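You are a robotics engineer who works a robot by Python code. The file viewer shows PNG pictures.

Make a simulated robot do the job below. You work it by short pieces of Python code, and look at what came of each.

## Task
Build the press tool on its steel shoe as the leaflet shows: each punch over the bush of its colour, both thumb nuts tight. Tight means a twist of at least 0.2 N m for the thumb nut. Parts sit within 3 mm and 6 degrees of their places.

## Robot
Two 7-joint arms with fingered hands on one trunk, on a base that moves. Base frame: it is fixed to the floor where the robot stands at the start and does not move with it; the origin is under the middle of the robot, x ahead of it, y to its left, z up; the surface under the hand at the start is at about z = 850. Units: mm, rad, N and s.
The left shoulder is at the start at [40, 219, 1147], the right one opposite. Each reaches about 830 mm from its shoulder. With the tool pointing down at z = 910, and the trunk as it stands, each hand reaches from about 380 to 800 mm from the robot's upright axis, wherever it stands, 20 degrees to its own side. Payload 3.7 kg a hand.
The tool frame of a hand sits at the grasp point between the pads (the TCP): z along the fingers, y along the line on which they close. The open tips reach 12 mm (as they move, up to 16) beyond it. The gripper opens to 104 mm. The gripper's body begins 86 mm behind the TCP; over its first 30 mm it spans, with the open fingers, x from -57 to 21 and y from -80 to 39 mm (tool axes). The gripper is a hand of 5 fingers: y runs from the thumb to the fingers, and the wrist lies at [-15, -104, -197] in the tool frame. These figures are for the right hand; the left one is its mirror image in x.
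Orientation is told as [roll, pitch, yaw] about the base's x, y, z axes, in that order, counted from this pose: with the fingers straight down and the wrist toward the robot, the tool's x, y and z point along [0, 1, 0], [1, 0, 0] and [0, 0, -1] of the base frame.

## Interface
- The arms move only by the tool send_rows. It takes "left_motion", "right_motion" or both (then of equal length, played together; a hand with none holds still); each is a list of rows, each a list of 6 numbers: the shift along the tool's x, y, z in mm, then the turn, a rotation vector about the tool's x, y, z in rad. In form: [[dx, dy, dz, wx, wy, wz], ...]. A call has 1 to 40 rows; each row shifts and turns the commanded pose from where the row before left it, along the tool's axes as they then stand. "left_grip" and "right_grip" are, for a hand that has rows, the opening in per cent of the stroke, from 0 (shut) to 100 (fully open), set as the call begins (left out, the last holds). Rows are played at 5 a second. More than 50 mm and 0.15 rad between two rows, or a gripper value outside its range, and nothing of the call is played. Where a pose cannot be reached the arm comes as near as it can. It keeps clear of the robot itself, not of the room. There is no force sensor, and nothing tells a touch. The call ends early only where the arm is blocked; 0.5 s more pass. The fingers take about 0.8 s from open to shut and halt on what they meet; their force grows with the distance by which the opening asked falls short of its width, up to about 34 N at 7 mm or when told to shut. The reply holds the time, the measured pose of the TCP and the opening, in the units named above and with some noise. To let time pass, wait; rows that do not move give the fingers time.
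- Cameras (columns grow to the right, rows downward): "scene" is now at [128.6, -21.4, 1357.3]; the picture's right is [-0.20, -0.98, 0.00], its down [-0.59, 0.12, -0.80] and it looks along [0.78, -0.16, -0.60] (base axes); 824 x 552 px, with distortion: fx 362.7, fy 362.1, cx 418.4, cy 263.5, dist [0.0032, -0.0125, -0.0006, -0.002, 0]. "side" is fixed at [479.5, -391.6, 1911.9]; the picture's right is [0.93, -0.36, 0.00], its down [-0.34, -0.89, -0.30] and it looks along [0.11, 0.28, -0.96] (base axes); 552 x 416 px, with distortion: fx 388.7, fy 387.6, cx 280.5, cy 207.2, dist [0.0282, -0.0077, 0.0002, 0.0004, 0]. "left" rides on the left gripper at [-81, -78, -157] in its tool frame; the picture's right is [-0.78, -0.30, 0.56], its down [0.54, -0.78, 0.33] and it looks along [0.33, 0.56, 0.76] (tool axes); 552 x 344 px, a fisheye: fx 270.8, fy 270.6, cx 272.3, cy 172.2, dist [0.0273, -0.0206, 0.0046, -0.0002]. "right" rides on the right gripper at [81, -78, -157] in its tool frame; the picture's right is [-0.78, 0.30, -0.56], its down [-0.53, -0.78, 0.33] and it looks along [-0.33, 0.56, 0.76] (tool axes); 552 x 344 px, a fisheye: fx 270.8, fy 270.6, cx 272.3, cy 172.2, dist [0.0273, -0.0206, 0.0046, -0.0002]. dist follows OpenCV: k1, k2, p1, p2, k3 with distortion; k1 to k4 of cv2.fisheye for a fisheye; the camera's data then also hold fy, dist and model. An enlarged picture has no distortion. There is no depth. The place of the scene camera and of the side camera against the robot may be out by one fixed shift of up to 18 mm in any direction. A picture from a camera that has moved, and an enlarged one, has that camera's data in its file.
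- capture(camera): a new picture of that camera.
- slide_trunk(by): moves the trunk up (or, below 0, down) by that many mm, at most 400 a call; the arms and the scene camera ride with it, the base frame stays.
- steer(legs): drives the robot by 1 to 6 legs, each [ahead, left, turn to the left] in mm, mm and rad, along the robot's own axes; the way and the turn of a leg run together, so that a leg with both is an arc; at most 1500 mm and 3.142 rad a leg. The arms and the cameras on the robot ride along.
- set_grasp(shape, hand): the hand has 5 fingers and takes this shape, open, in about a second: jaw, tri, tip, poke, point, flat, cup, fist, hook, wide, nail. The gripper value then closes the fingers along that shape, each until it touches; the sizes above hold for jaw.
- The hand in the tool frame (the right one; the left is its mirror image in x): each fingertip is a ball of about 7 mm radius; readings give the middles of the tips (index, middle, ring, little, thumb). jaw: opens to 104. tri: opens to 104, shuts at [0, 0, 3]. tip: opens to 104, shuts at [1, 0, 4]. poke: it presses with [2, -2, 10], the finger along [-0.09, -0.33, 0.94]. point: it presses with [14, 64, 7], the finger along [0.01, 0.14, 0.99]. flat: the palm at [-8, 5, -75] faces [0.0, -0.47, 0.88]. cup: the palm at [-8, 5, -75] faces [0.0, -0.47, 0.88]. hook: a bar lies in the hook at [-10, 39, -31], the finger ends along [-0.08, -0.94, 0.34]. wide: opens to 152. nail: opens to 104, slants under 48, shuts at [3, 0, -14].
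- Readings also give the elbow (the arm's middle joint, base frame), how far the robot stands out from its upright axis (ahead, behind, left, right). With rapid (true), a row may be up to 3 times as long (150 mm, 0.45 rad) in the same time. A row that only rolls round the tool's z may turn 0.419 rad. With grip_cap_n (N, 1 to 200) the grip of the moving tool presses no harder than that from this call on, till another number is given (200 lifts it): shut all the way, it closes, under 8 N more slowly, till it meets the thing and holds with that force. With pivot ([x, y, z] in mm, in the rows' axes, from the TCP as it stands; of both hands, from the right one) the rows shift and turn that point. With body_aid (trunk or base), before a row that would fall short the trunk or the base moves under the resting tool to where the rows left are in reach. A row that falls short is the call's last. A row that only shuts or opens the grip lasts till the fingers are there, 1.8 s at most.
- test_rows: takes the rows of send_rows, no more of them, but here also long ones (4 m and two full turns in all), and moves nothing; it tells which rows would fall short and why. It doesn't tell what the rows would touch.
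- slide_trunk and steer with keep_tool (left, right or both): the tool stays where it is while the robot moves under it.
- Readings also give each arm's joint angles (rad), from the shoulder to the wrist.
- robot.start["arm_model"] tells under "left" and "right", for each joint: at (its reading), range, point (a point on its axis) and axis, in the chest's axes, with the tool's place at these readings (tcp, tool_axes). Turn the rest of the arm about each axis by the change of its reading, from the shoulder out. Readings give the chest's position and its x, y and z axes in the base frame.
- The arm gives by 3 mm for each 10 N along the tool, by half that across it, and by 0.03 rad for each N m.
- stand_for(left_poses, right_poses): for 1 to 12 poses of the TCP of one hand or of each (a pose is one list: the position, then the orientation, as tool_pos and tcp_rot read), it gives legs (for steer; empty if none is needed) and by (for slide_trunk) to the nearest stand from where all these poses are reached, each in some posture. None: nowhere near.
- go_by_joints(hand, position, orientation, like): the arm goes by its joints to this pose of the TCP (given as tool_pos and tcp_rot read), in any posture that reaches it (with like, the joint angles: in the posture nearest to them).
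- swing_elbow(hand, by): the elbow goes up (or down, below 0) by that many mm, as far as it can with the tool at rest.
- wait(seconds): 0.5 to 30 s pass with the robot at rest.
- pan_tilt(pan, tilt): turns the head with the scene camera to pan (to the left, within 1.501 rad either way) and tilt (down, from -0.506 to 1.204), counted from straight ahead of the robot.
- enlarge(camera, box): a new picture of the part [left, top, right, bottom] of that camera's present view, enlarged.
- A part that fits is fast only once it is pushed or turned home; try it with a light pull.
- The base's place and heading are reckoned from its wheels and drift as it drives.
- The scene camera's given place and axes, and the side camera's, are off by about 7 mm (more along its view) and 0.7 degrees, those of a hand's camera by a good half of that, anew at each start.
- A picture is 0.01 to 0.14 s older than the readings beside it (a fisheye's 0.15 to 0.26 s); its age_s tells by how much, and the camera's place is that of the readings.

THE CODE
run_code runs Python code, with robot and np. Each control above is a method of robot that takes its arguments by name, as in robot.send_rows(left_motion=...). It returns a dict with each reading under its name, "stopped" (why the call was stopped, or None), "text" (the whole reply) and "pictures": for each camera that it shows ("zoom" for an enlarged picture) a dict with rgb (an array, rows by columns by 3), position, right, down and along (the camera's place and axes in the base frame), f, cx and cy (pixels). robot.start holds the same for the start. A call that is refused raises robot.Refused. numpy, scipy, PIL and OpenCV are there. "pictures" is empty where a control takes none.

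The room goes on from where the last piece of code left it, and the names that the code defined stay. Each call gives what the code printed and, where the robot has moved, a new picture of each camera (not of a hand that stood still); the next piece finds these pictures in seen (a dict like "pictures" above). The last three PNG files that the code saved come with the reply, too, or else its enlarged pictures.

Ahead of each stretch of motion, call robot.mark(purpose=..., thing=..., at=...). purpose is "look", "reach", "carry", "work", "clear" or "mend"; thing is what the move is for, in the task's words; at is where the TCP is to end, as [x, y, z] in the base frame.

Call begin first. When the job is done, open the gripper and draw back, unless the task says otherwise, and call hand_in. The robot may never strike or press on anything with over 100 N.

Request:
begin()

```text
The code runs in /workdir/runs/start0.
clock: 0.0
left_tool_pos: [464.3, 373.6, 951.6]
left_tcp_rot: [0.0, 0.001, 0.0]
left_grip_width: 103.7
left_shape: jaw
left_fingertips: [[-6.0, 57.8, 3.3], [11.4, 59.2, 3.9], [27.6, 60.2, -0.1], [43.0, 57.6, -18.8], [-0.3, -59.4, 1.6]]
left_joint angles: [0.489, 0.482, 0.284, 2.018, 0.545, -1.937, -0.026]
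left_elbow: [191.1, 370.3, 910.6]
right_tool_pos: [544.2, -229.0, 1176.7]
right_tcp_rot: [-0.001, 0.001, 0.001]
right_grip_width: 103.6
right_shape: jaw
right_fingertips: [[5.5, 57.8, 2.9], [-11.0, 58.3, 4.4], [-28.2, 58.8, 0.0], [-43.3, 57.2, -18.7], [-0.3, -59.1, 1.8]]
right_joint angles: [2.103, 0.806, -1.585, 1.578, -1.651, 1.475, -2.365]
right_elbow: [244.7, -434.7, 1268.1]
trunk travel left (down, up): [-384.0, 87.0]
robot x, y, heading: [-1.1, -3.6, 0.001]
stands out: [620.0, 354.0, 442.0, 501.0]
chest position: [1.7, 0.7, 1146.4]
chest axes: [[1.0, 0.0, -0.0019], [0.0, 1.0, -0.0001], [0.0019, 0.0001, 1.0]]
head pan, tilt: [-0.201, 0.641]
at 0 s; pictures: scene, right, left, side
```

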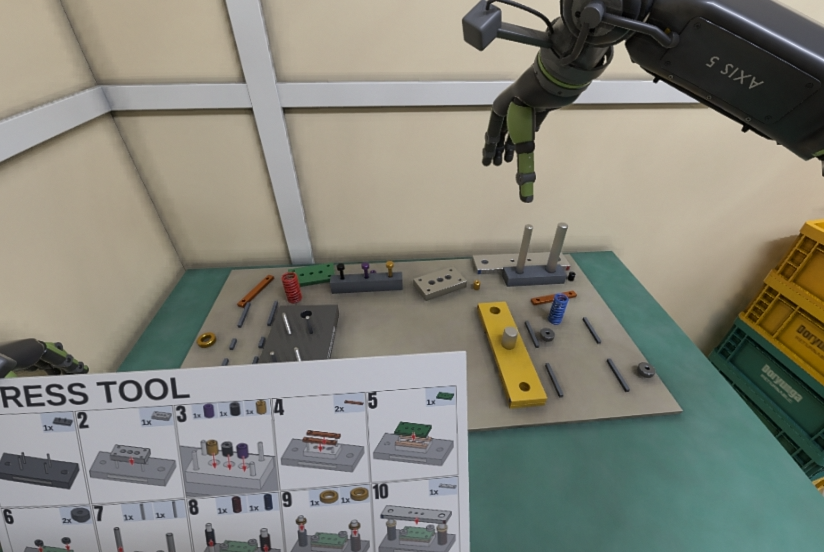

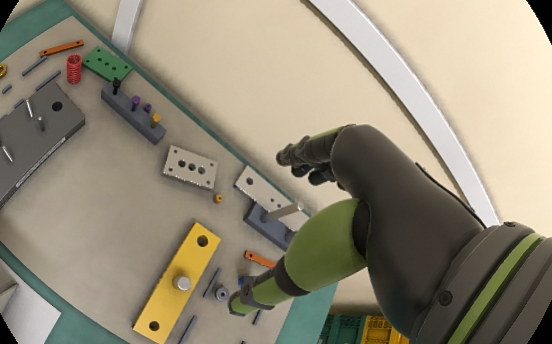

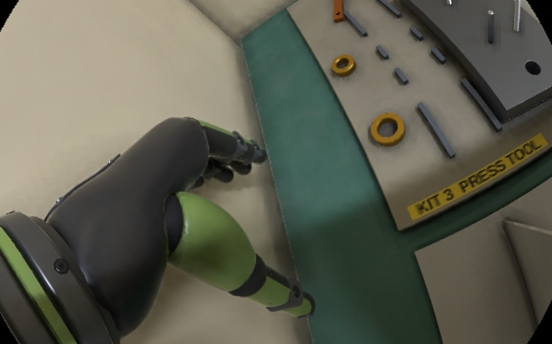

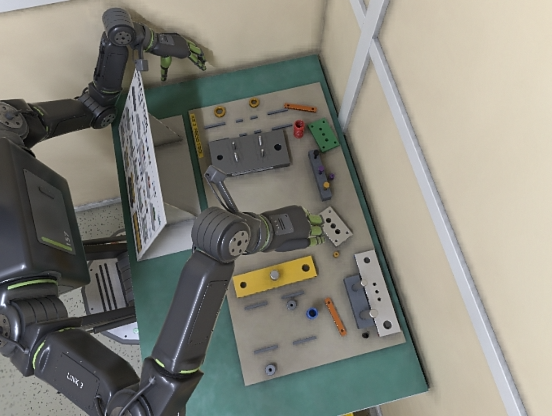

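```python
import os
print(robot.start.keys())
print(robot.start["arm_model"])
robot.mark(purpose="look", thing="leaflet", at=[544,-229,1177])
r=robot.pan_tilt(pan=0.35, tilt=1.0)
print(r["text"])
```

```text
dict_keys(['stopped', 'text', 'clock', 'left_tool_pos', 'left_tcp_rot', 'left_grip_width', 'left_shape', 'left_fingertips', 'left_joint angles', 'left_elbow', 'right_tool_pos', 'right_tcp_rot', 'right_grip_width', 'right_shape', 'right_fingertips', 'right_joint angles', 'right_elbow', 'trunk travel left (down, up)', 'robot x, y, heading', 'stands out', 'chest position', 'chest axes', 'head pan, tilt', 'pictures', 'arm_model'])
{'left': {'at': [0.48956, 0.48084, 0.28379, 2.01743, 0.54402, -1.93749, -0.02566], 'range': [[-1.15192, 2.96706], [-0.40143, 2.56563], [-2.56563, 2.56563], [0.03491, 2.51327], [-2.86234, 2.86234], [-2.00713, 2.00713], [-3.00197, 3.00197]], 'point': [[37.8, 150.5, 0.7], [37.8, 219.0, 0.7], [77.6, 263.0, -73.7], [186.2, 370.7, -235.9], [250.0, 383.4, -165.5], [355.0, 388.2, 3.6], [388.2, 388.1, -40.3]], 'axis': [[0.0, -1.0, -0.0001], [0.8816, -0.0001, 0.4719], [-0.4184, -0.4627, 0.7816], [0.4564, -0.8511, -0.2595], [-0.5275, -0.0239, -0.8492], [0.0196, -0.9997, 0.016], [-0.6038, 0.0009, 0.7972]], 'slides': [False, False, False, False, False, False, False], 'tcp': [459.9, 373.0, -193.4], 'tool_axes': [[0.0008, 1.0, -0.0005], [1.0, -0.0008, 0.0024], [0.0024, -0.0005, -1.0]]}, 'right': {'at': [2.10295, 0.80617, -1.58528, 1.57778, -1.65091, 1.47428, -2.36562], 'range': [[-1.15192, 2.96706], [-0.40143, 2.56563], [-2.56563, 2.56563], [0.03491, 2.51327], [-2.86234, 2.86234], [-2.00713, 2.00713], [-3.00197, 3.00197]], 'point': [[37.8, -150.8, 0.6], [37.8, -219.3, 0.6], [94.5, -288.0, 34.2], [239.4, -434.4, 119.5], [309.9, -383.4, 159.6], [434.2, -244.6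, 229.8], [467.4, -244.6, 185.9]], 'axis': [[0.0, -1.0, -0.0001], [0.509, 0.0001, -0.8608], [0.5959, -0.7217, 0.3523], [-0.5, 0.0099, 0.866], [0.6243, 0.6972, 0.3524], [-0.5583, 0.7138, -0.423], [0.6041, 0.0002, -0.7969]], 'slides': [False, False, False, False, False, False, False], 'tcp': [539.2, -229.5, 32.8], 'tool_axes': [[-0.0001, 1.0, 0.0002], [1.0, 0.0001, 0.0028], [0.0028, 0.0002, -1.0]]}}
clock: 1.4
left_tool_pos: [464.3, 374.0, 951.5]
left_tcp_rot: [-0.002, 0.001, 0.0]
left_grip_width: 103.7
left_shape: jaw
left_fingertips: [[-6.0, 57.8, 3.3], [11.4, 59.2, 3.9], [27.6, 60.2, -0.1], [43.0, 57.6, -18.8], [-0.3, -59.4, 1.6]]
left_joint angles: [0.49, 0.482, 0.284, 2.016, 0.545, -1.937, -0.026]
left_elbow: [191.1, 370.3, 910.6]
right_tool_pos: [544.5, -228.6, 1176.6]
right_tcp_rot: [-0.001, 0.001, 0.001]
right_grip_width: 103.6
right_shape: jaw
right_fingertips: [[5.5, 57.8, 2.9], [-11.0, 58.3, 4.4], [-28.2, 58.8, 0.0], [-43.3, 57.2, -18.7], [-0.3, -59.1, 1.8]]
right_joint angles: [2.103, 0.805, -1.585, 1.576, -1.651, 1.475, -2.367]
right_elbow: [244.7, -434.7, 1268.1]
trunk travel left (down, up): [-384.0, 87.0]
robot x, y, heading: [-1.1, -3.6, 0.001]
stands out: [620.0, 354.0, 442.0, 500.0]
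chest position: [1.7, 0.7, 1146.4]
chest axes: [[1.0, 0.0, -0.0019], [0.0, 1.0, -0.0002], [0.0019, 0.0002, 1.0]]
head pan, tilt: [0.351, 1.002]
at 1 s; pictures: scene, side
```

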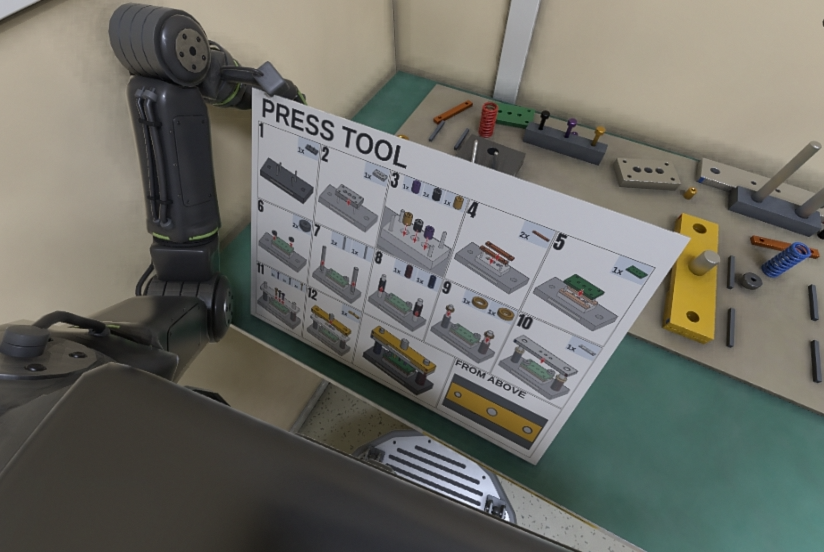

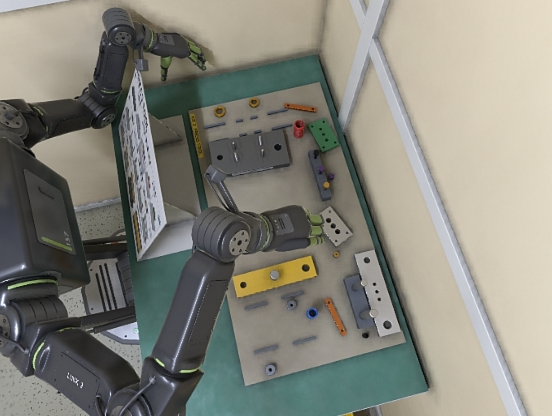

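```python
from PIL import Image
import cv2
def zoom(cam, box, name=None):
    r=robot.enlarge(camera=cam, box=box)
    p=r["pictures"]["zoom"]
    if name: Image.fromarray(p["rgb"]).save(name)
    return p
z1=zoom("scene",[245,80,475,270],"z1.png")
z2=zoom("scene",[440,170,690,350],"z2.png")
z3=zoom("scene",[245,210,475,410],"z3.png")
print(z1["rgb"].shape, {k:v for k,v in z1.items() if k!="rgb"})
```

```text
(549, 824, 3) {'position': array([ 101.1,   29. , 1322.3]), 'right': array([ 3.435e-01, -9.391e-01, -5.000e-04]), 'down': array([-0.792 , -0.2894, -0.5376]), 'along': array([ 0.5047,  0.1851, -0.8432]), 'f': 1046.8, 'cx': 579.4, 'cy': 530.5, 'age_s': 0.097}
at 1 s; pictures: z1.png, z2.png, z3.png
```

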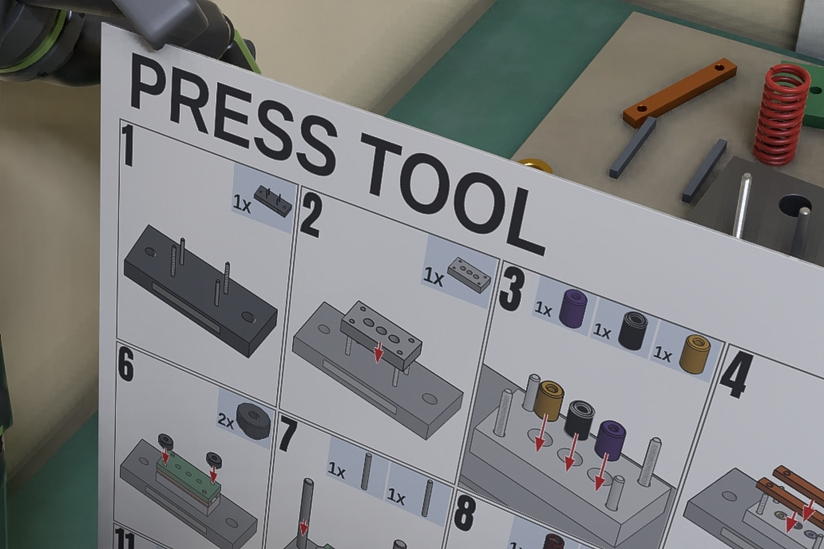

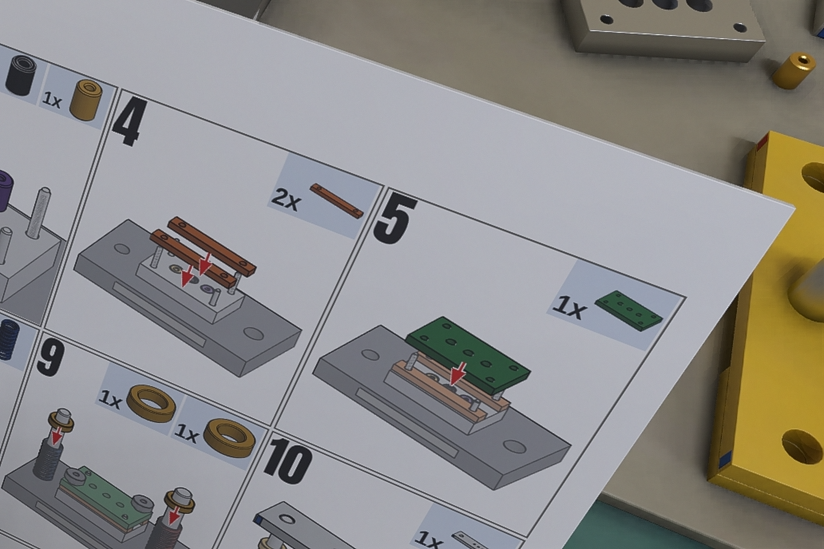

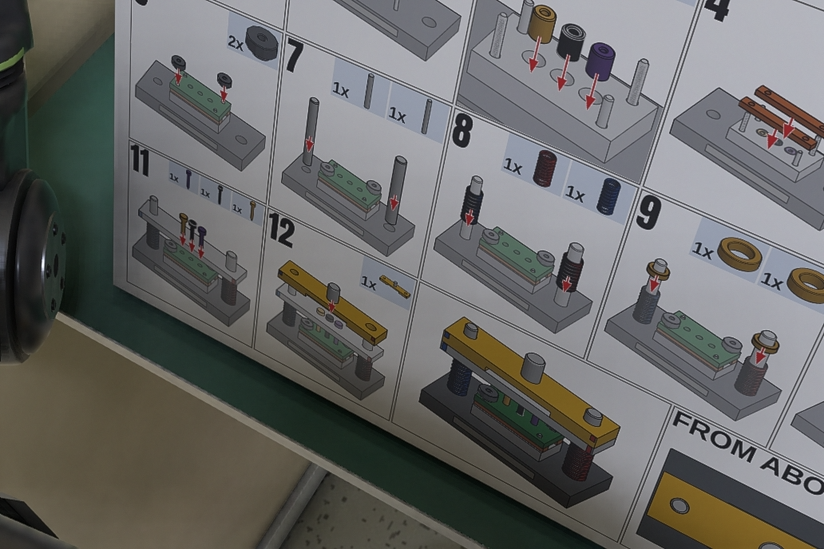

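```python
def zb(cam, c, w=137, name=None, gamma=1.0):
    W,H={"scene":(824,552),"side":(552,416)}.get(cam,(552,344))
    h=w*H/W
    box=[int(round(c[0]-w/2)),int(round(c[1]-h/2)),int(round(c[0]+w/2)),int(round(c[1]+h/2))]
    p=zoom(cam,box)
    if name:
        im=(255*(p["rgb"]/255.)**gamma).astype(np.uint8)
        Image.fromarray(im).save(name)
    return p
zb("scene",(290,170),110,"z1.png",0.7)
zb("scene",(350,195),110,"z2.png",0.7)
zb("scene",(420,225),130,"z3.png",0.7)
```

```text
at 1 s; pictures: z1.png, z2.png, z3.png
```

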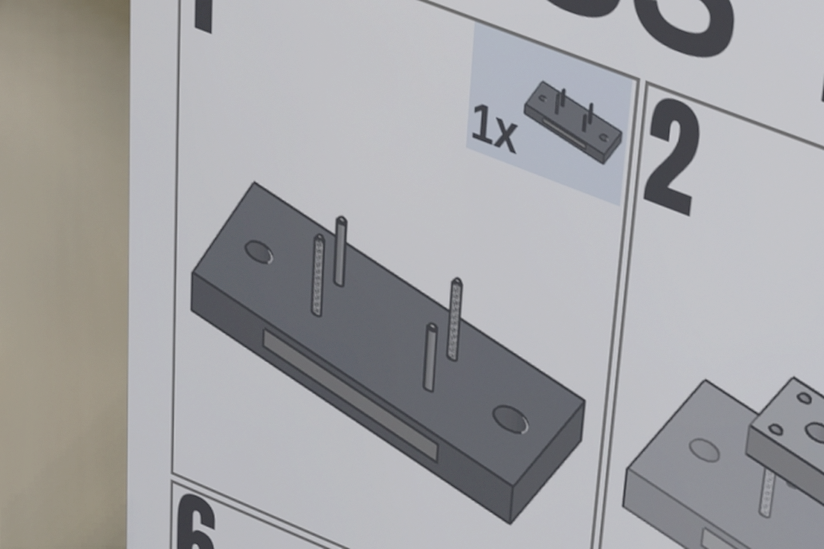

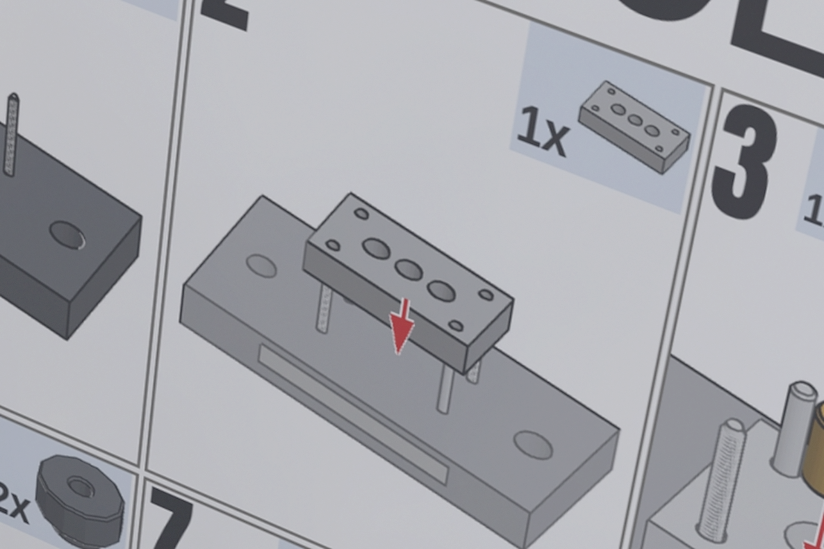

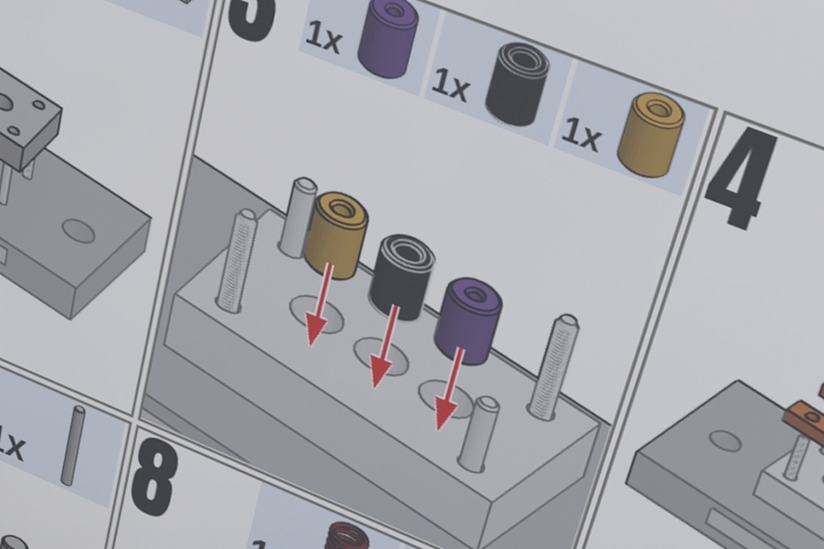

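```python
zb("scene",(495,260),120,"z1.png",0.7)
zb("scene",(580,290),130,"z2.png",0.7)
zb("scene",(305,255),130,"z3.png",0.6)
```

```text
at 1 s; pictures: z1.png, z2.png, z3.png
```

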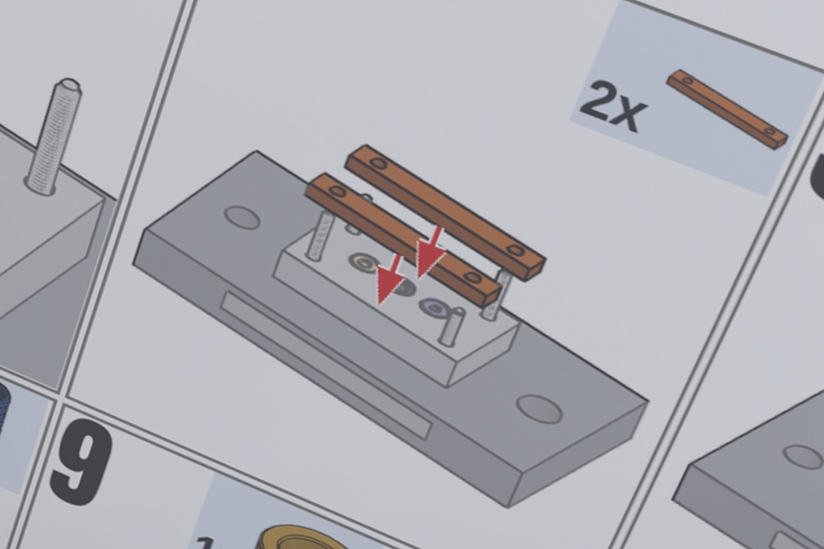

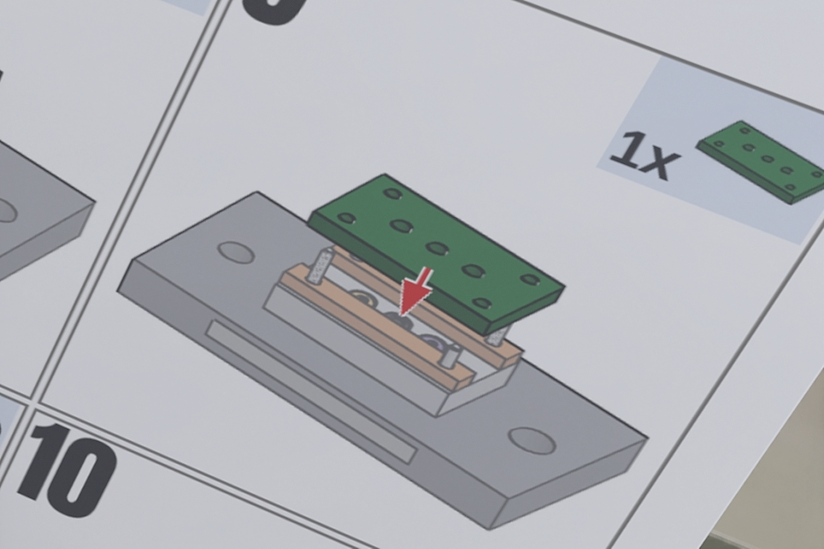

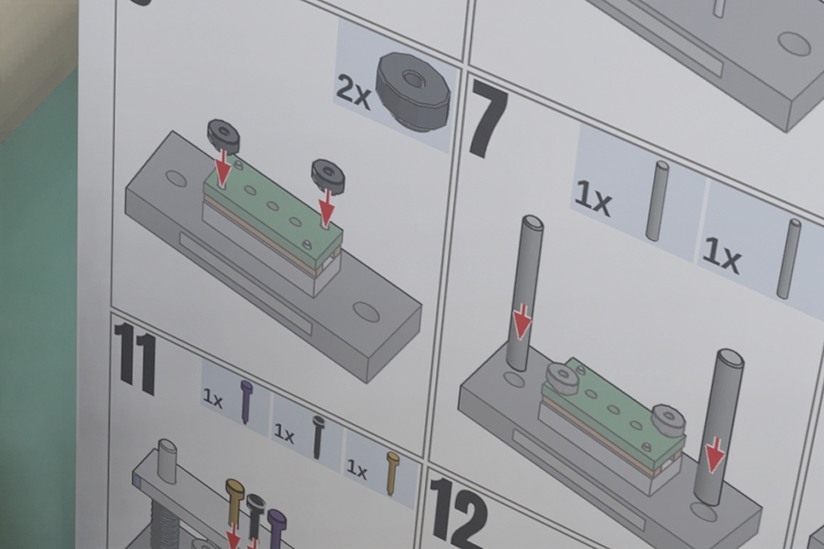

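```python
zb("scene",(400,295),120,"z1.png",0.6)
zb("scene",(470,325),120,"z2.png",0.6)
zb("scene",(545,360),130,"z3.png",0.6)
```

```text
at 1 s; pictures: z1.png, z2.png, z3.png
```

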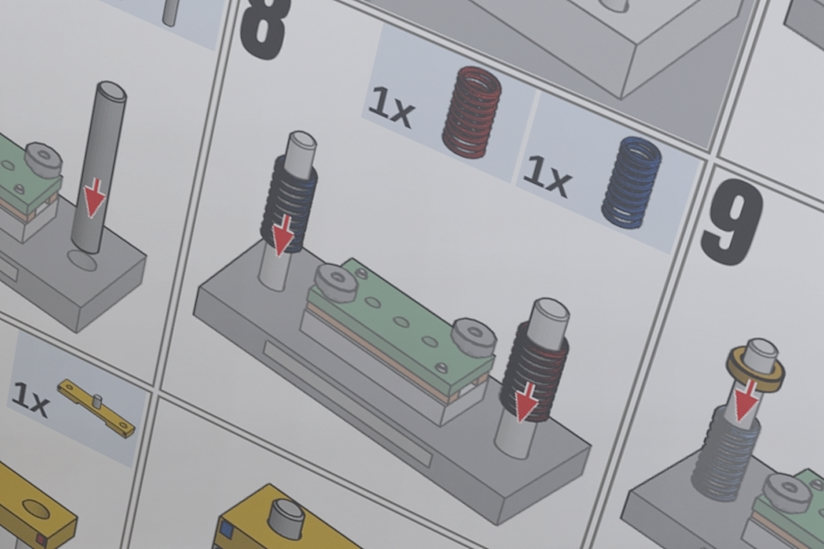

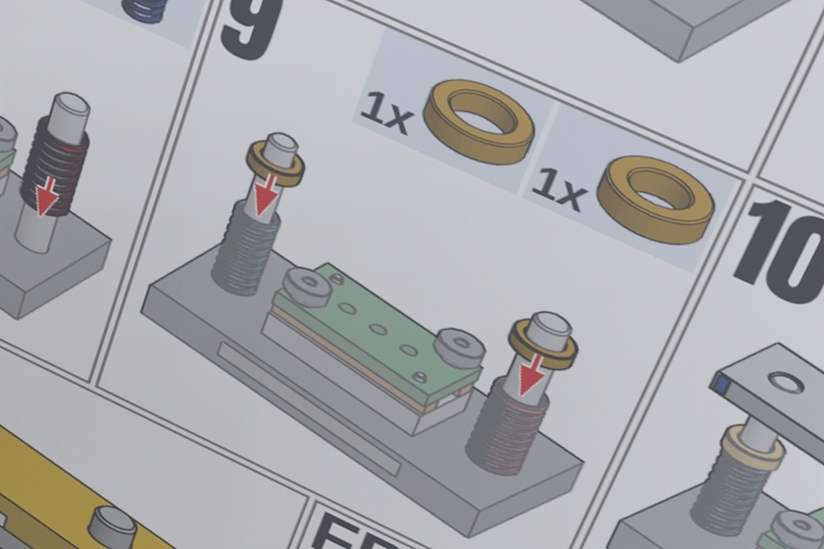

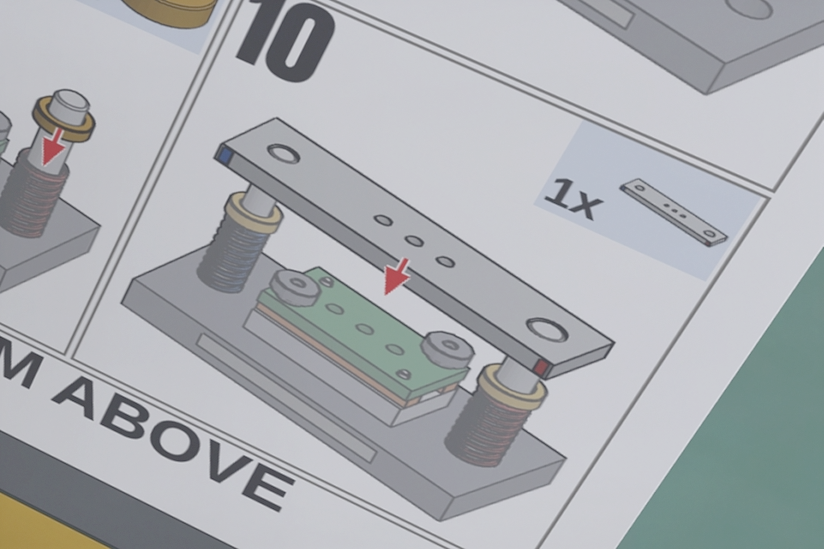

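```python
zb("scene",(305,312),130,"z1.png",0.55)
zb("scene",(400,360),120,"z2.png",0.55)
zb("scene",(495,410),140,"z3.png",0.6)
```

```text
at 1 s; pictures: z1.png, z2.png, z3.png
```

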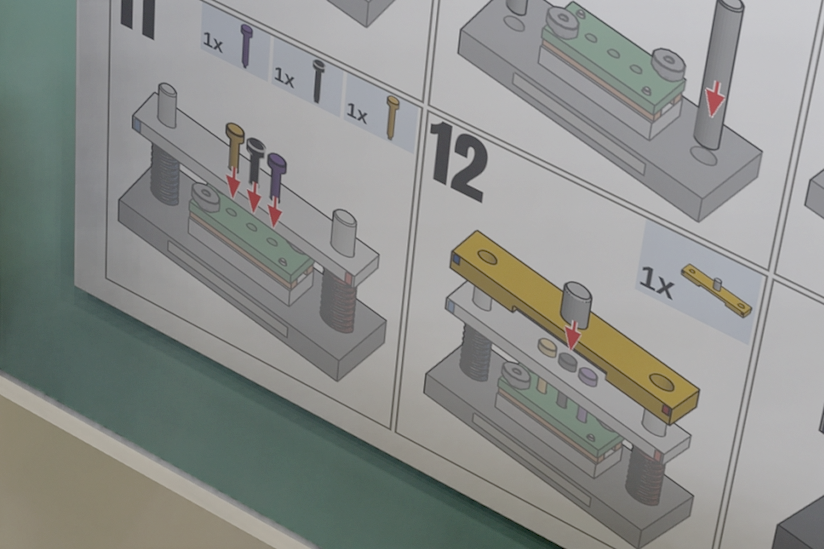

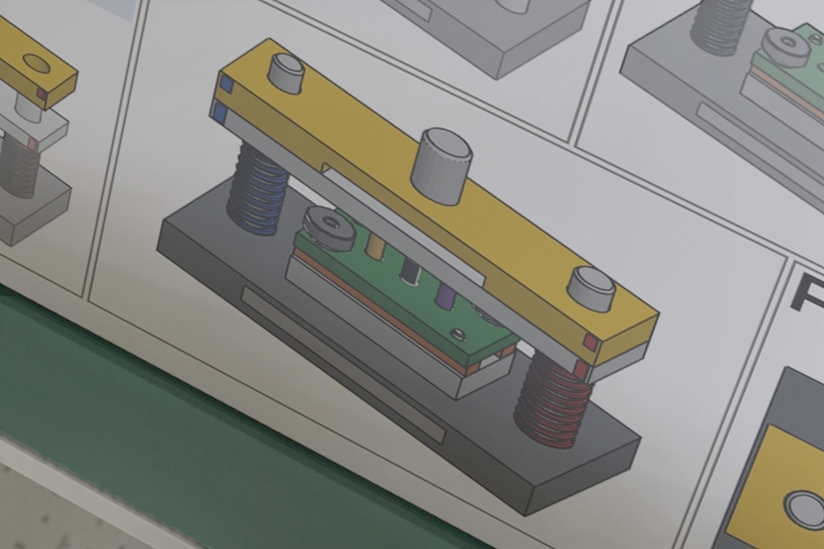

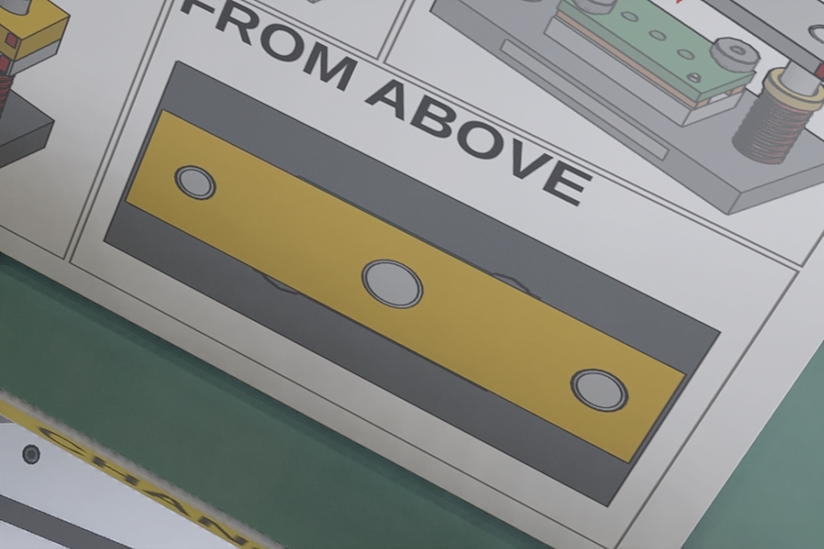

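```python
robot.mark(purpose="look", thing="parts on the mat", at=[544,-229,1177])
r=robot.pan_tilt(pan=-0.05, tilt=0.70)
zb("side",(255,135),140,"z1.png",0.8)
zb("side",(320,180),140,"z2.png",0.8)
zb("side",(320,310),190,"z3.png",0.8)
```

```text
at 3 s; pictures: scene, side, z1.png, z2.png, z3.png
```

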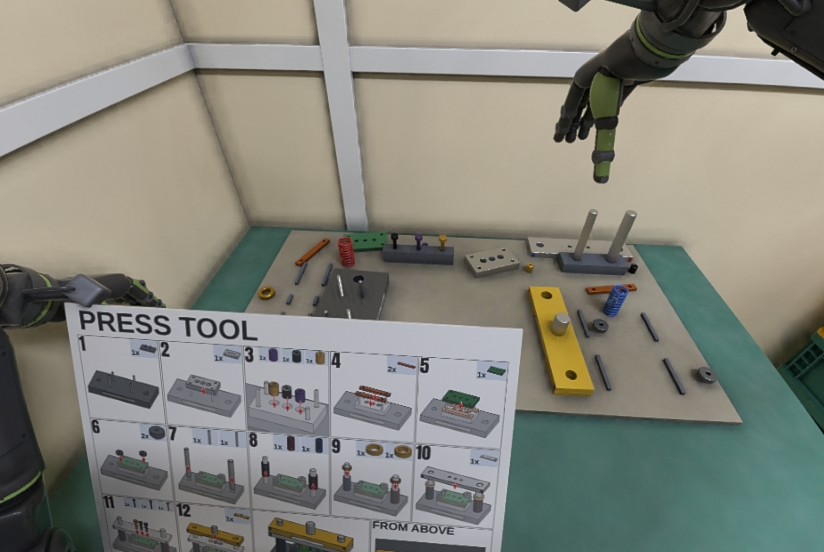

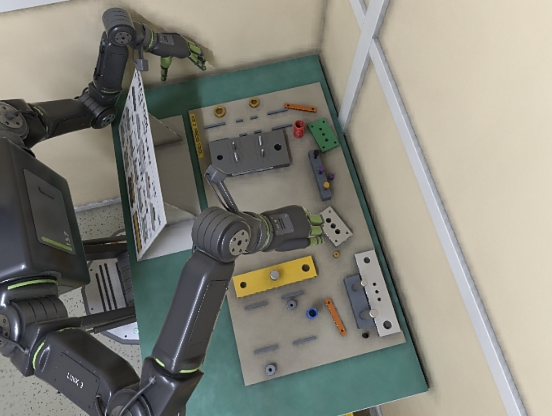

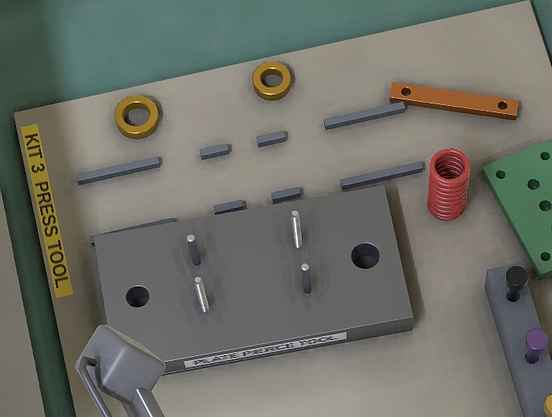

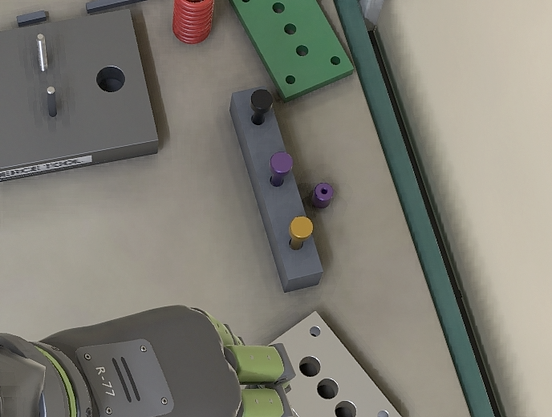

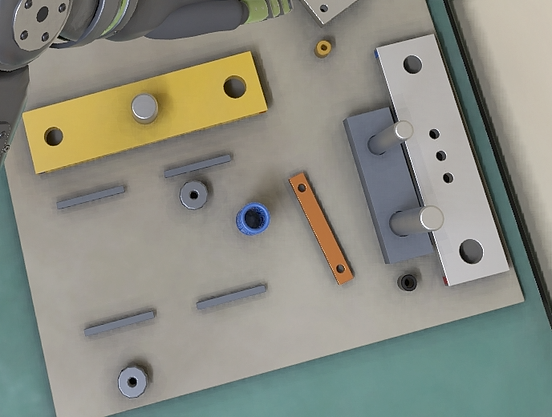

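```python
lib = r'''
import numpy as np, cv2
from PIL import Image, ImageDraw
from scipy.spatial.transform import Rotation as Rot
from scipy.optimize import least_squares
np.set_printoptions(precision=2, suppress=True, linewidth=160)
R0=np.array([[0,1,0],[1,0,0],[0,0,-1.]]).T
def rpy2R(r): return Rot.from_euler("xyz",r).as_matrix()@R0
def R2rpy(R): return Rot.from_matrix(R@R0.T).as_euler("xyz")
def camR(p):
    R=np.array([p["right"],p["down"],p["along"]],float).T
    u,s,vt=np.linalg.svd(R); return u@vt
def Kof(p):
    return np.array([[p["f"],0,p["cx"]],[0,p.get("fy",p["f"]),p["cy"]],[0,0,1.]])
def nray(p,uv):
    uv=np.array(uv,float).reshape(-1,1,2)
    K=Kof(p); d=p.get("dist")
    if d is None: n=(uv[:,0]-K[:2,2])/np.array([K[0,0],K[1,1]])
    elif len(d)==4: n=cv2.fisheye.undistortPoints(uv,K,np.array(d,float))[:,0]
    else: n=cv2.undistortPoints(uv,K,np.array(d,float))[:,0]
    n=np.c_[n,np.ones(len(n))]
    return n/np.linalg.norm(n,axis=1)[:,None]
def rays(p,uv): return nray(p,uv)@camR(p).T
def onz(p,uv,z):
    d=rays(p,uv); o=np.array(p["position"],float)
    t=(np.asarray(z,float)-o[2])/d[:,2]
    X=o+d*t[:,None]
    return X[0] if np.ndim(uv)==1 else X
def proj(p,X):
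    one=np.ndim(X)==1
    X=np.array(X,float).reshape(-1,3)
    c=(X-np.array(p["position"],float))@camR(p)
    K=Kof(p); d=p.get("dist")
    if d is None: uv=c[:,:2]/c[:,2:]*np.array([K[0,0],K[1,1]])+K[:2,2]
    elif len(d)==4: uv=cv2.fisheye.projectPoints(c.reshape(-1,1,3),np.zeros(3),np.zeros(3),K,np.array(d,float))[0][:,0]
    else: uv=cv2.projectPoints(c.reshape(-1,1,3),np.zeros(3),np.zeros(3),K,np.array(d,float))[0][:,0]
    return uv[0] if one else uv
def tri(obs):
    A=np.zeros((3,3));b=np.zeros(3);L=[]
    for p,uv in obs:
        d=rays(p,uv)[0];o=np.array(p["position"],float);M=np.eye(3)-np.outer(d,d);A+=M;b+=M@o;L.append((M,o))
    X=np.linalg.solve(A,b)
    return X,np.array([np.linalg.norm(M@(X-o)) for M,o in L])
'''
open("lib.py","w").write(lib); exec(lib)
S0=seen["scene"]; D0=seen["side"]
print({k:v for k,v in S0.items() if k!="rgb"})
print({k:v for k,v in D0.items() if k!="rgb"})
sa=zb("scene",(325,275),150,"z1.png",0.8)
sb=zb("scene",(465,260),170,"z2.png",0.8)
sc=zb("scene",(590,262),160,"z3.png",0.8)
```

```text
{'position': array([ 127.3,   -4.8, 1350.6]), 'right': array([-0.05, -1.  ,  0.  ]), 'down': array([-0.65,  0.03, -0.76]), 'along': array([ 0.76, -0.04, -0.65]), 'f': 362.7, 'cx': 418.4, 'cy': 263.5, 'fy': 362.1, 'dist': array([ 0.  , -0.01, -0.  , -0.  ,  0.  ]), 'model': 'radial', 'age_s': 0.073}
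{'position': array([ 479.5, -391.6, 1911.9]), 'right': array([ 0.93, -0.36,  0.  ]), 'down': array([-0.34, -0.89, -0.3 ]), 'along': array([ 0.11,  0.28, -0.96]), 'f': 388.7, 'cx': 280.5, 'cy': 207.2, 'fy': 387.6, 'dist': array([ 0.03, -0.01,  0.  ,  0.  ,  0.  ]), 'model': 'radial', 'age_s': 0.095}
at 3 s; pictures: z1.png, z2.png, z3.png
```

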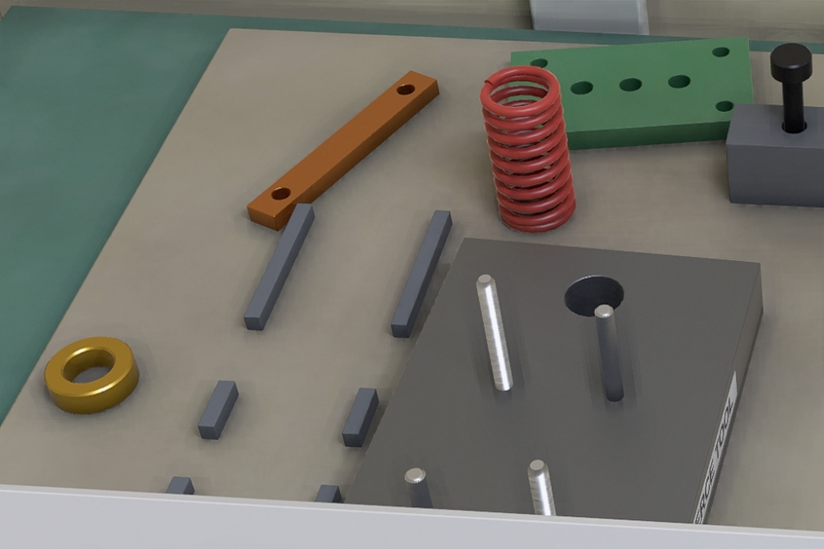

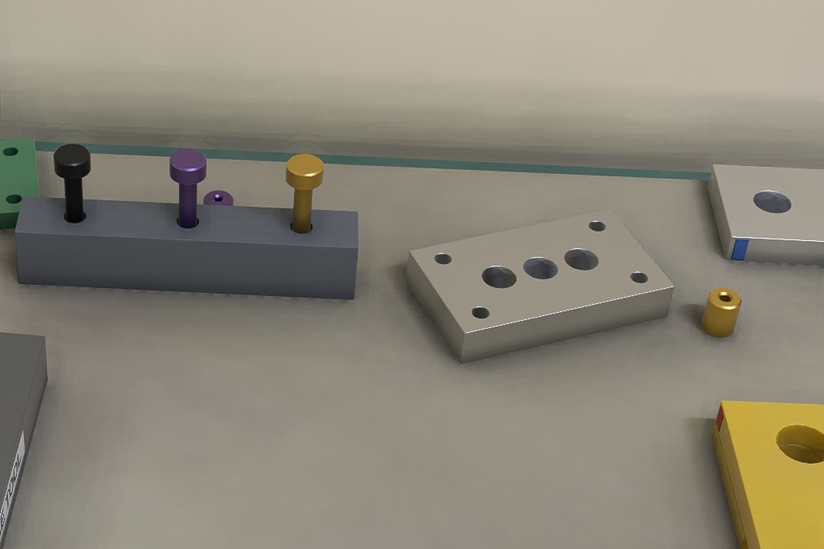

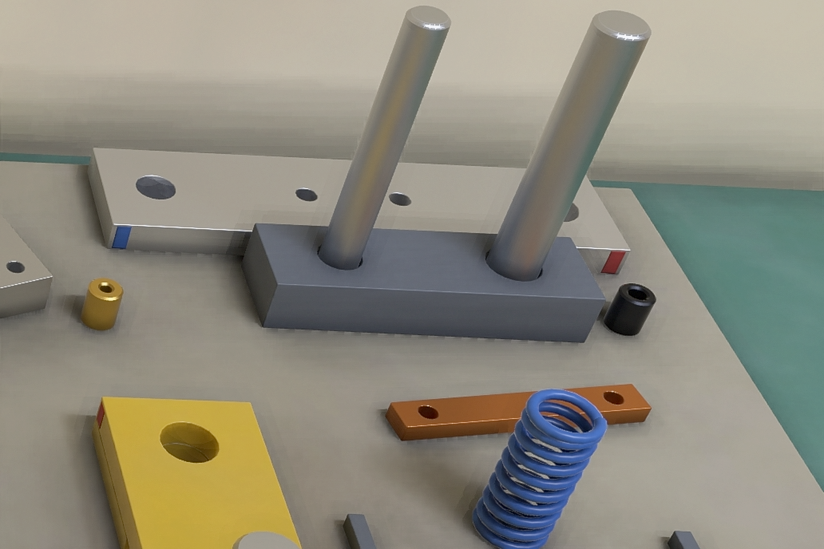

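```python
da=zb("side",(255,135),140); db=zb("side",(320,180),140); dc=zb("side",(320,310),190)
pairs={
"shoe hole far":[(sa,(594,295)),(da,(365,255))],
"shoe corner far-left":[(sa,(464,238)),(da,(388,186))],
"shoe corner far-right":[(sa,(760,263)),(da,(413,317))],
"stud far-left top":[(sa,(485,279)),(da,(295,214))],
"dowel far-right top":[(sa,(604,311)),(da,(305,267))],
"dowel near-left top":[(sa,(415,474)),(da,(191,238))],
"stud near-right top":[(sa,(538,465)),(da,(198,280))],
"ring small top":[(sa,(92,362)),(da,(271,78))],
"strip1 hole a":[(sa,(281,193)),(da,(405,91))],
"strip1 hole b":[(sa,(405,89)),(da,(504,105))],
"red spring top":[(sa,(521,88)),(da,(450,167))],
"green mid hole":[(sa,(630,85)),(db,(290,29))],
"black punch":[(sb,(72,153)),(db,(262,99))],
"purple punch":[(sb,(188,158)),(db,(282,162))],
"gold punch":[(sb,(305,164)),(db,(302,227))],
"purple bush":[(sb,(218,198)),(db,(324,191))],
"die mid":[(sb,(540,268)),(db,(328,389))],
"gold bush":[(sb,(724,297)),(dc,(324,47))],
"black bush":[(sc,(636,293)),(dc,(409,283))],
"pillar thin":[(sc,(428,18)),(dc,(403,130))],
"pillar thick":[(sc,(622,25)),(dc,(431,218))],
"pplate hole blue":[(sc,(155,187)),(dc,(412,64))],
"strip2 a":[(sc,(428,412)),(dc,(301,187))],
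"strip2 b":[(sc,(613,397)),(dc,(340,268))],
"blue spring":[(sc,(566,416)),(dc,(255,217))],
"yellow hole red":[(sc,(189,442)),(dc,(234,87))],
}
for k,o in pairs.items():
    X,e=tri(o); print(k,X,e)
print(onz(da,[(137,296),(136,114)],[875,858]))
print(onz(dc,[(53,136),(145,106),(193,194),(132,381)],[872,895,862,862]))
```

```text
shoe hole far [653.99  87.1  868.32] [0.07 0.07]
shoe corner far-left [692.01 137.91 863.84] [0.68 0.68]
shoe corner far-right [669.57  28.05 866.98] [0.21 0.21]
stud far-left top [610.35 113.55 916.74] [0.1 0.1]
dowel far-right top [603.76  75.87 907.13] [0.07 0.07]
dowel near-left top [534.51 126.63 908.  ] [0.06 0.06]
stud near-right top [527.91  88.64 917.29] [0.25 0.25]
ring small top [641.59 263.5  855.29] [0.23 0.23]
strip1 hole a [737.   216.91 851.58] [0.23 0.23]
strip1 hole b [806.12 179.12 849.06] [0.61 0.61]
red spring top [732.56 116.36 902.41] [0.39 0.39]
green mid hole [801.41  84.85 851.39] [0.4 0.4]
black punch [743.89  15.19 906.84] [0.15 0.15]
purple punch [738.55 -34.99 906.26] [0.19 0.19]
gold punch [732.8  -85.29 905.49] [0.19 0.19]
purple bush [770.8  -50.71 859.31] [0.37 0.37]
die mid [ 714.23 -190.47  858.13] [0.56 0.56]
gold bush [ 691.08 -266.75  857.74] [0.74 0.74]
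black bush [ 678.77 -487.04  855.64] [1.75 1.75]
pillar thin [ 699.43 -367.06  979.9 ] [0.44 0.44]
pillar thick [ 691.64 -437.99  979.52] [0.6 0.6]
pplate hole blue [ 762.78 -310.71  853.63] [0.72 0.72]
strip2 a [ 622.13 -376.85  848.1 ] [0.94 0.94]
strip2 b [ 627.55 -454.3   847.12] [1.34 1.34]
blue spring [ 568.14 -386.75  898.69] [0.7 0.7]
yellow hole red [ 597.72 -271.43  861.2 ] [1.09 1.09]
[[483.75 113.23 875.  ]
 [531.81 269.02 858.  ]]
[[ 425.85 -255.96  872.  ]
 [ 512.6  -263.41  895.  ]
 [ 526.22 -348.54  862.  ]
 [ 420.   -475.42  862.  ]]
at 3 s; pictures: 027_zoom.png, 028_zoom.png, 029_zoom.png
```

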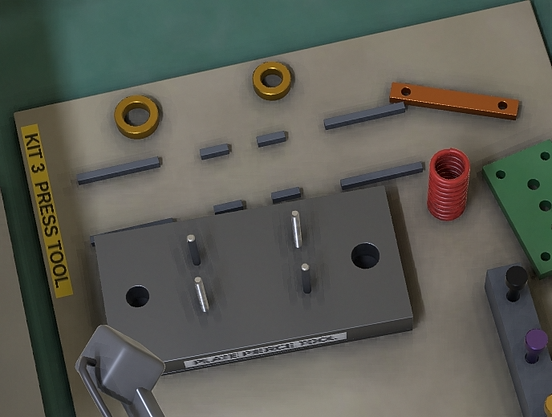

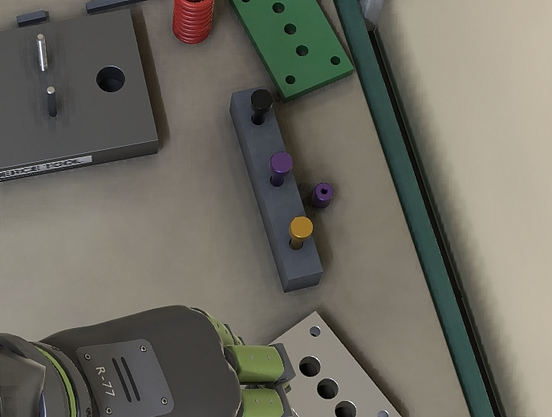

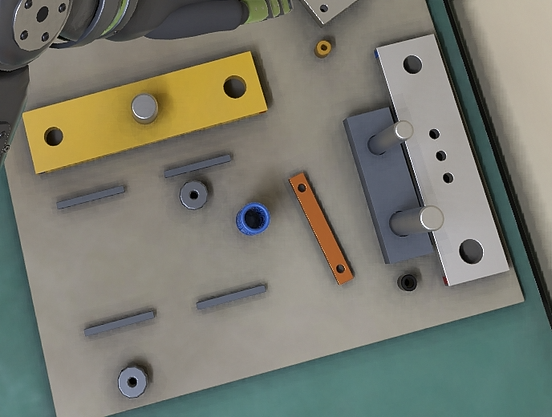

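```python
ra=zb("right",(75,110),160,"z1.png",0.8)
rb=zb("right",(190,170),170,"z2.png",0.8)
rc=zb("right",(215,270),190,"z3.png",0.8)
print({k:v for k,v in ra.items() if k!="rgb"}, ra["rgb"].shape)
```

```text
Traceback (most recent call last):
  File "code10", line 2, in <module>
    ra=zb("right",(75,110),160,"z1.png",0.8)
  File "code3", line 6, in zb
    p=zoom(cam,box)
  File "code2", line 5, in zoom
    r=robot.enlarge(camera=cam, box=box)
Refused: -5 is not a number from 0 to 552
at 3 s; pictures: none, as the robot has not moved
```

```python
la=zb("left",(470,65),170,"z1.png",0.8)
lb=zb("left",(375,85),200,"z2.png",0.8)
sd=zb("scene",(630,345),220,"z3.png",0.8)
```

```text
Traceback (most recent call last):
  File "code11", line 2, in <module>
    la=zb("left",(470,65),170,"z1.png",0.8)
  File "code3", line 6, in zb
    p=zoom(cam,box)
  File "code2", line 5, in zoom
    r=robot.enlarge(camera=cam, box=box)
Refused: 555 is not a number from 0 to 552
at 3 s; pictures: none, as the robot has not moved
```

```python
def zb(cam, c, w=137, name=None, gamma=1.0):
    W,H={"scene":(824,552),"side":(552,416)}.get(cam,(552,344))
    h=w*H/W
    cx=min(max(c[0],w/2),W-w/2); cy=min(max(c[1],h/2),H-h/2)
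    box=[int(round(cx-w/2)),int(round(cy-h/2)),int(round(cx+w/2)),int(round(cy+h/2))]
    p=zoom(cam,box)
    if name:
        im=(255*(p["rgb"]/255.)**gamma).astype(np.uint8)
        Image.fromarray(im).save(name)
    return p
ra=zb("right",(80,100),160,"z1.png",0.8)
rb=zb("right",(190,170),170,"z2.png",0.8)
rc=zb("right",(215,270),190,"z3.png",0.8)
print({k:v for k,v in ra.items() if k!="rgb"}, ra["rgb"].shape)
```

```text
{'position': array([ 467. , -146.6, 1332.2]), 'right': array([ 0.3 , -0.78,  0.56]), 'down': array([-0.78, -0.53, -0.33]), 'along': array([ 0.55, -0.33, -0.76]), 'f': 420.7, 'cx': 736.6, 'cy': 459.5, 'age_s': 0.185} (552, 552, 3)
at 3 s; pictures: z1.png, z2.png, z3.png
```

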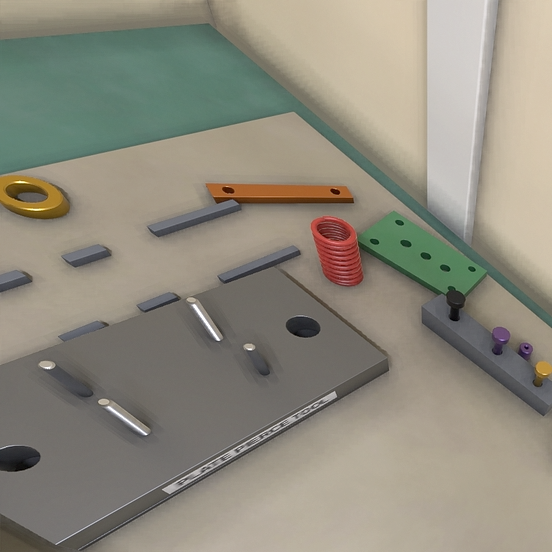

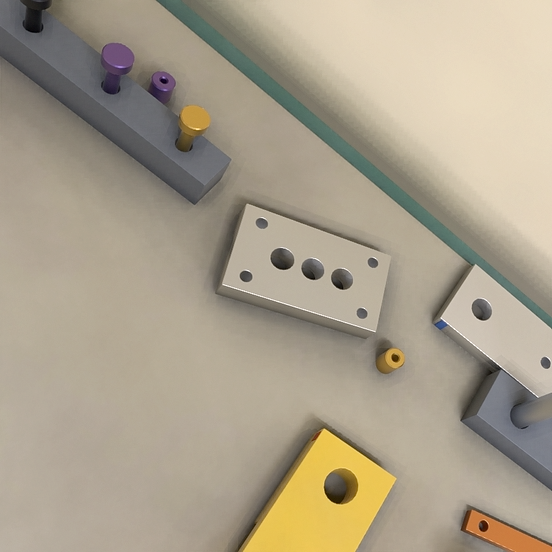

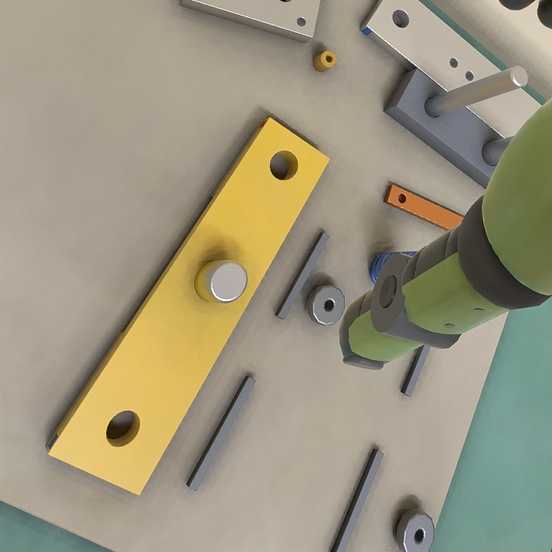

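```python
la=zb("left",(470,65),170,"z1.png",0.8)
lb=zb("left",(375,85),200,"z2.png",0.8)
sd=zb("scene",(630,345),220,"z3.png",0.8)
```

```text
at 3 s; pictures: z1.png, z2.png, z3.png
```

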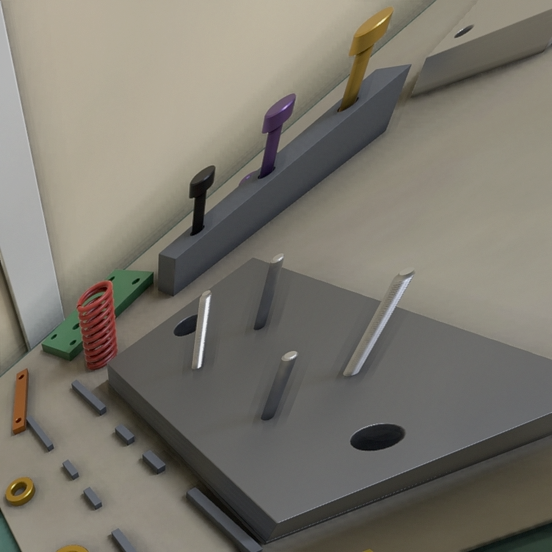

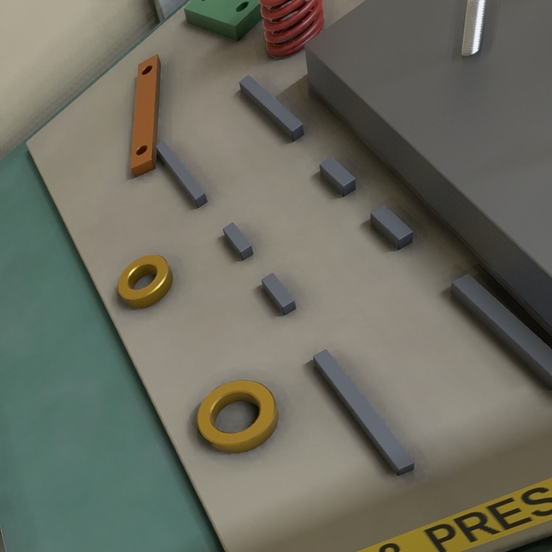

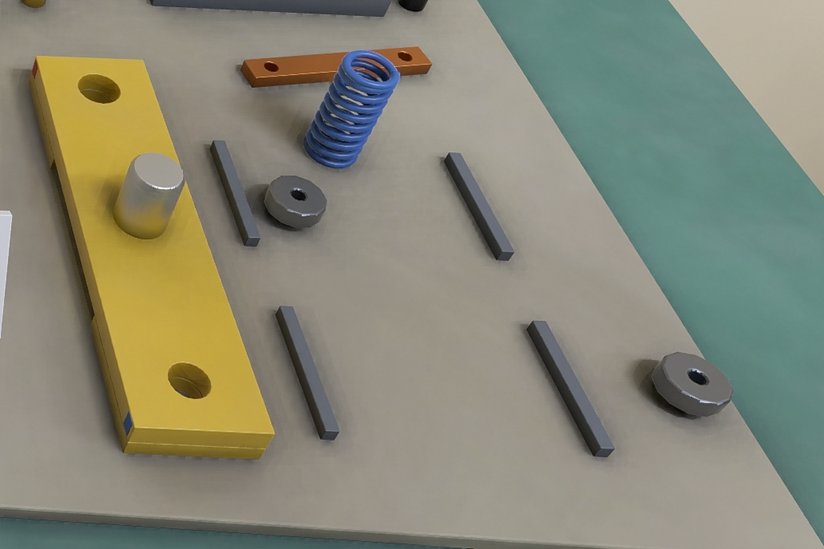

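```python
e1=zb("side",(150,120),184,"z1.png",0.8)
e2=zb("side",(130,250),240,"z2.png",0.8)
print("leaf top-left",tri([(S0,(65,304)),(D0,(137,68))]))
print("leaf top-right",tri([(S0,(522,328)),(D0,(166,222))]))
print(onz(D0,[(119,130),(137,260),(114,112),(130,400),(318,55),(428,390),(193,250),(181,115)],843))
r=robot.test_rows(right_motion=[[300,0,200,0,0,0]])
print(r)
```

```text
leaf top-left (array([ 369.11,  300.49, 1107.71]), array([4.31, 4.31]))
leaf top-right (array([ 326.74, -103.17, 1104.9 ]), array([1.66, 1.66]))
[[ 225.99  324.37  843.  ]
 [ 174.39  -83.95  843.  ]
 [ 226.99  390.5   843.  ]
 [  70.88 -417.09  843.  ]
 [ 898.19  360.03  843.  ]
 [ 769.83 -660.5   843.  ]
 [ 325.98 -112.41  843.  ]
 [ 417.13  307.39  843.  ]]
{'stopped': None, 'text': 'every row is in reach\nright fingertips at the last pose, as now bent (base frame): [[600.0, 77.0, 975.0], [601.0, 60.0, 974.0], [601.0, 43.0, 978.0], [599.0, 28.0, 997.0], [483.0, 71.0, 976.0]]', 'every row is in reach': '', 'right fingertips at the last pose, as now bent (base frame)': [[600.0, 77.0, 975.0], [601.0, 60.0, 974.0], [601.0, 43.0, 978.0], [599.0, 28.0, 997.0], [483.0, 71.0, 976.0]], 'pictures': {}}
at 3 s; pictures: scene, side, z1.png, z2.png
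```

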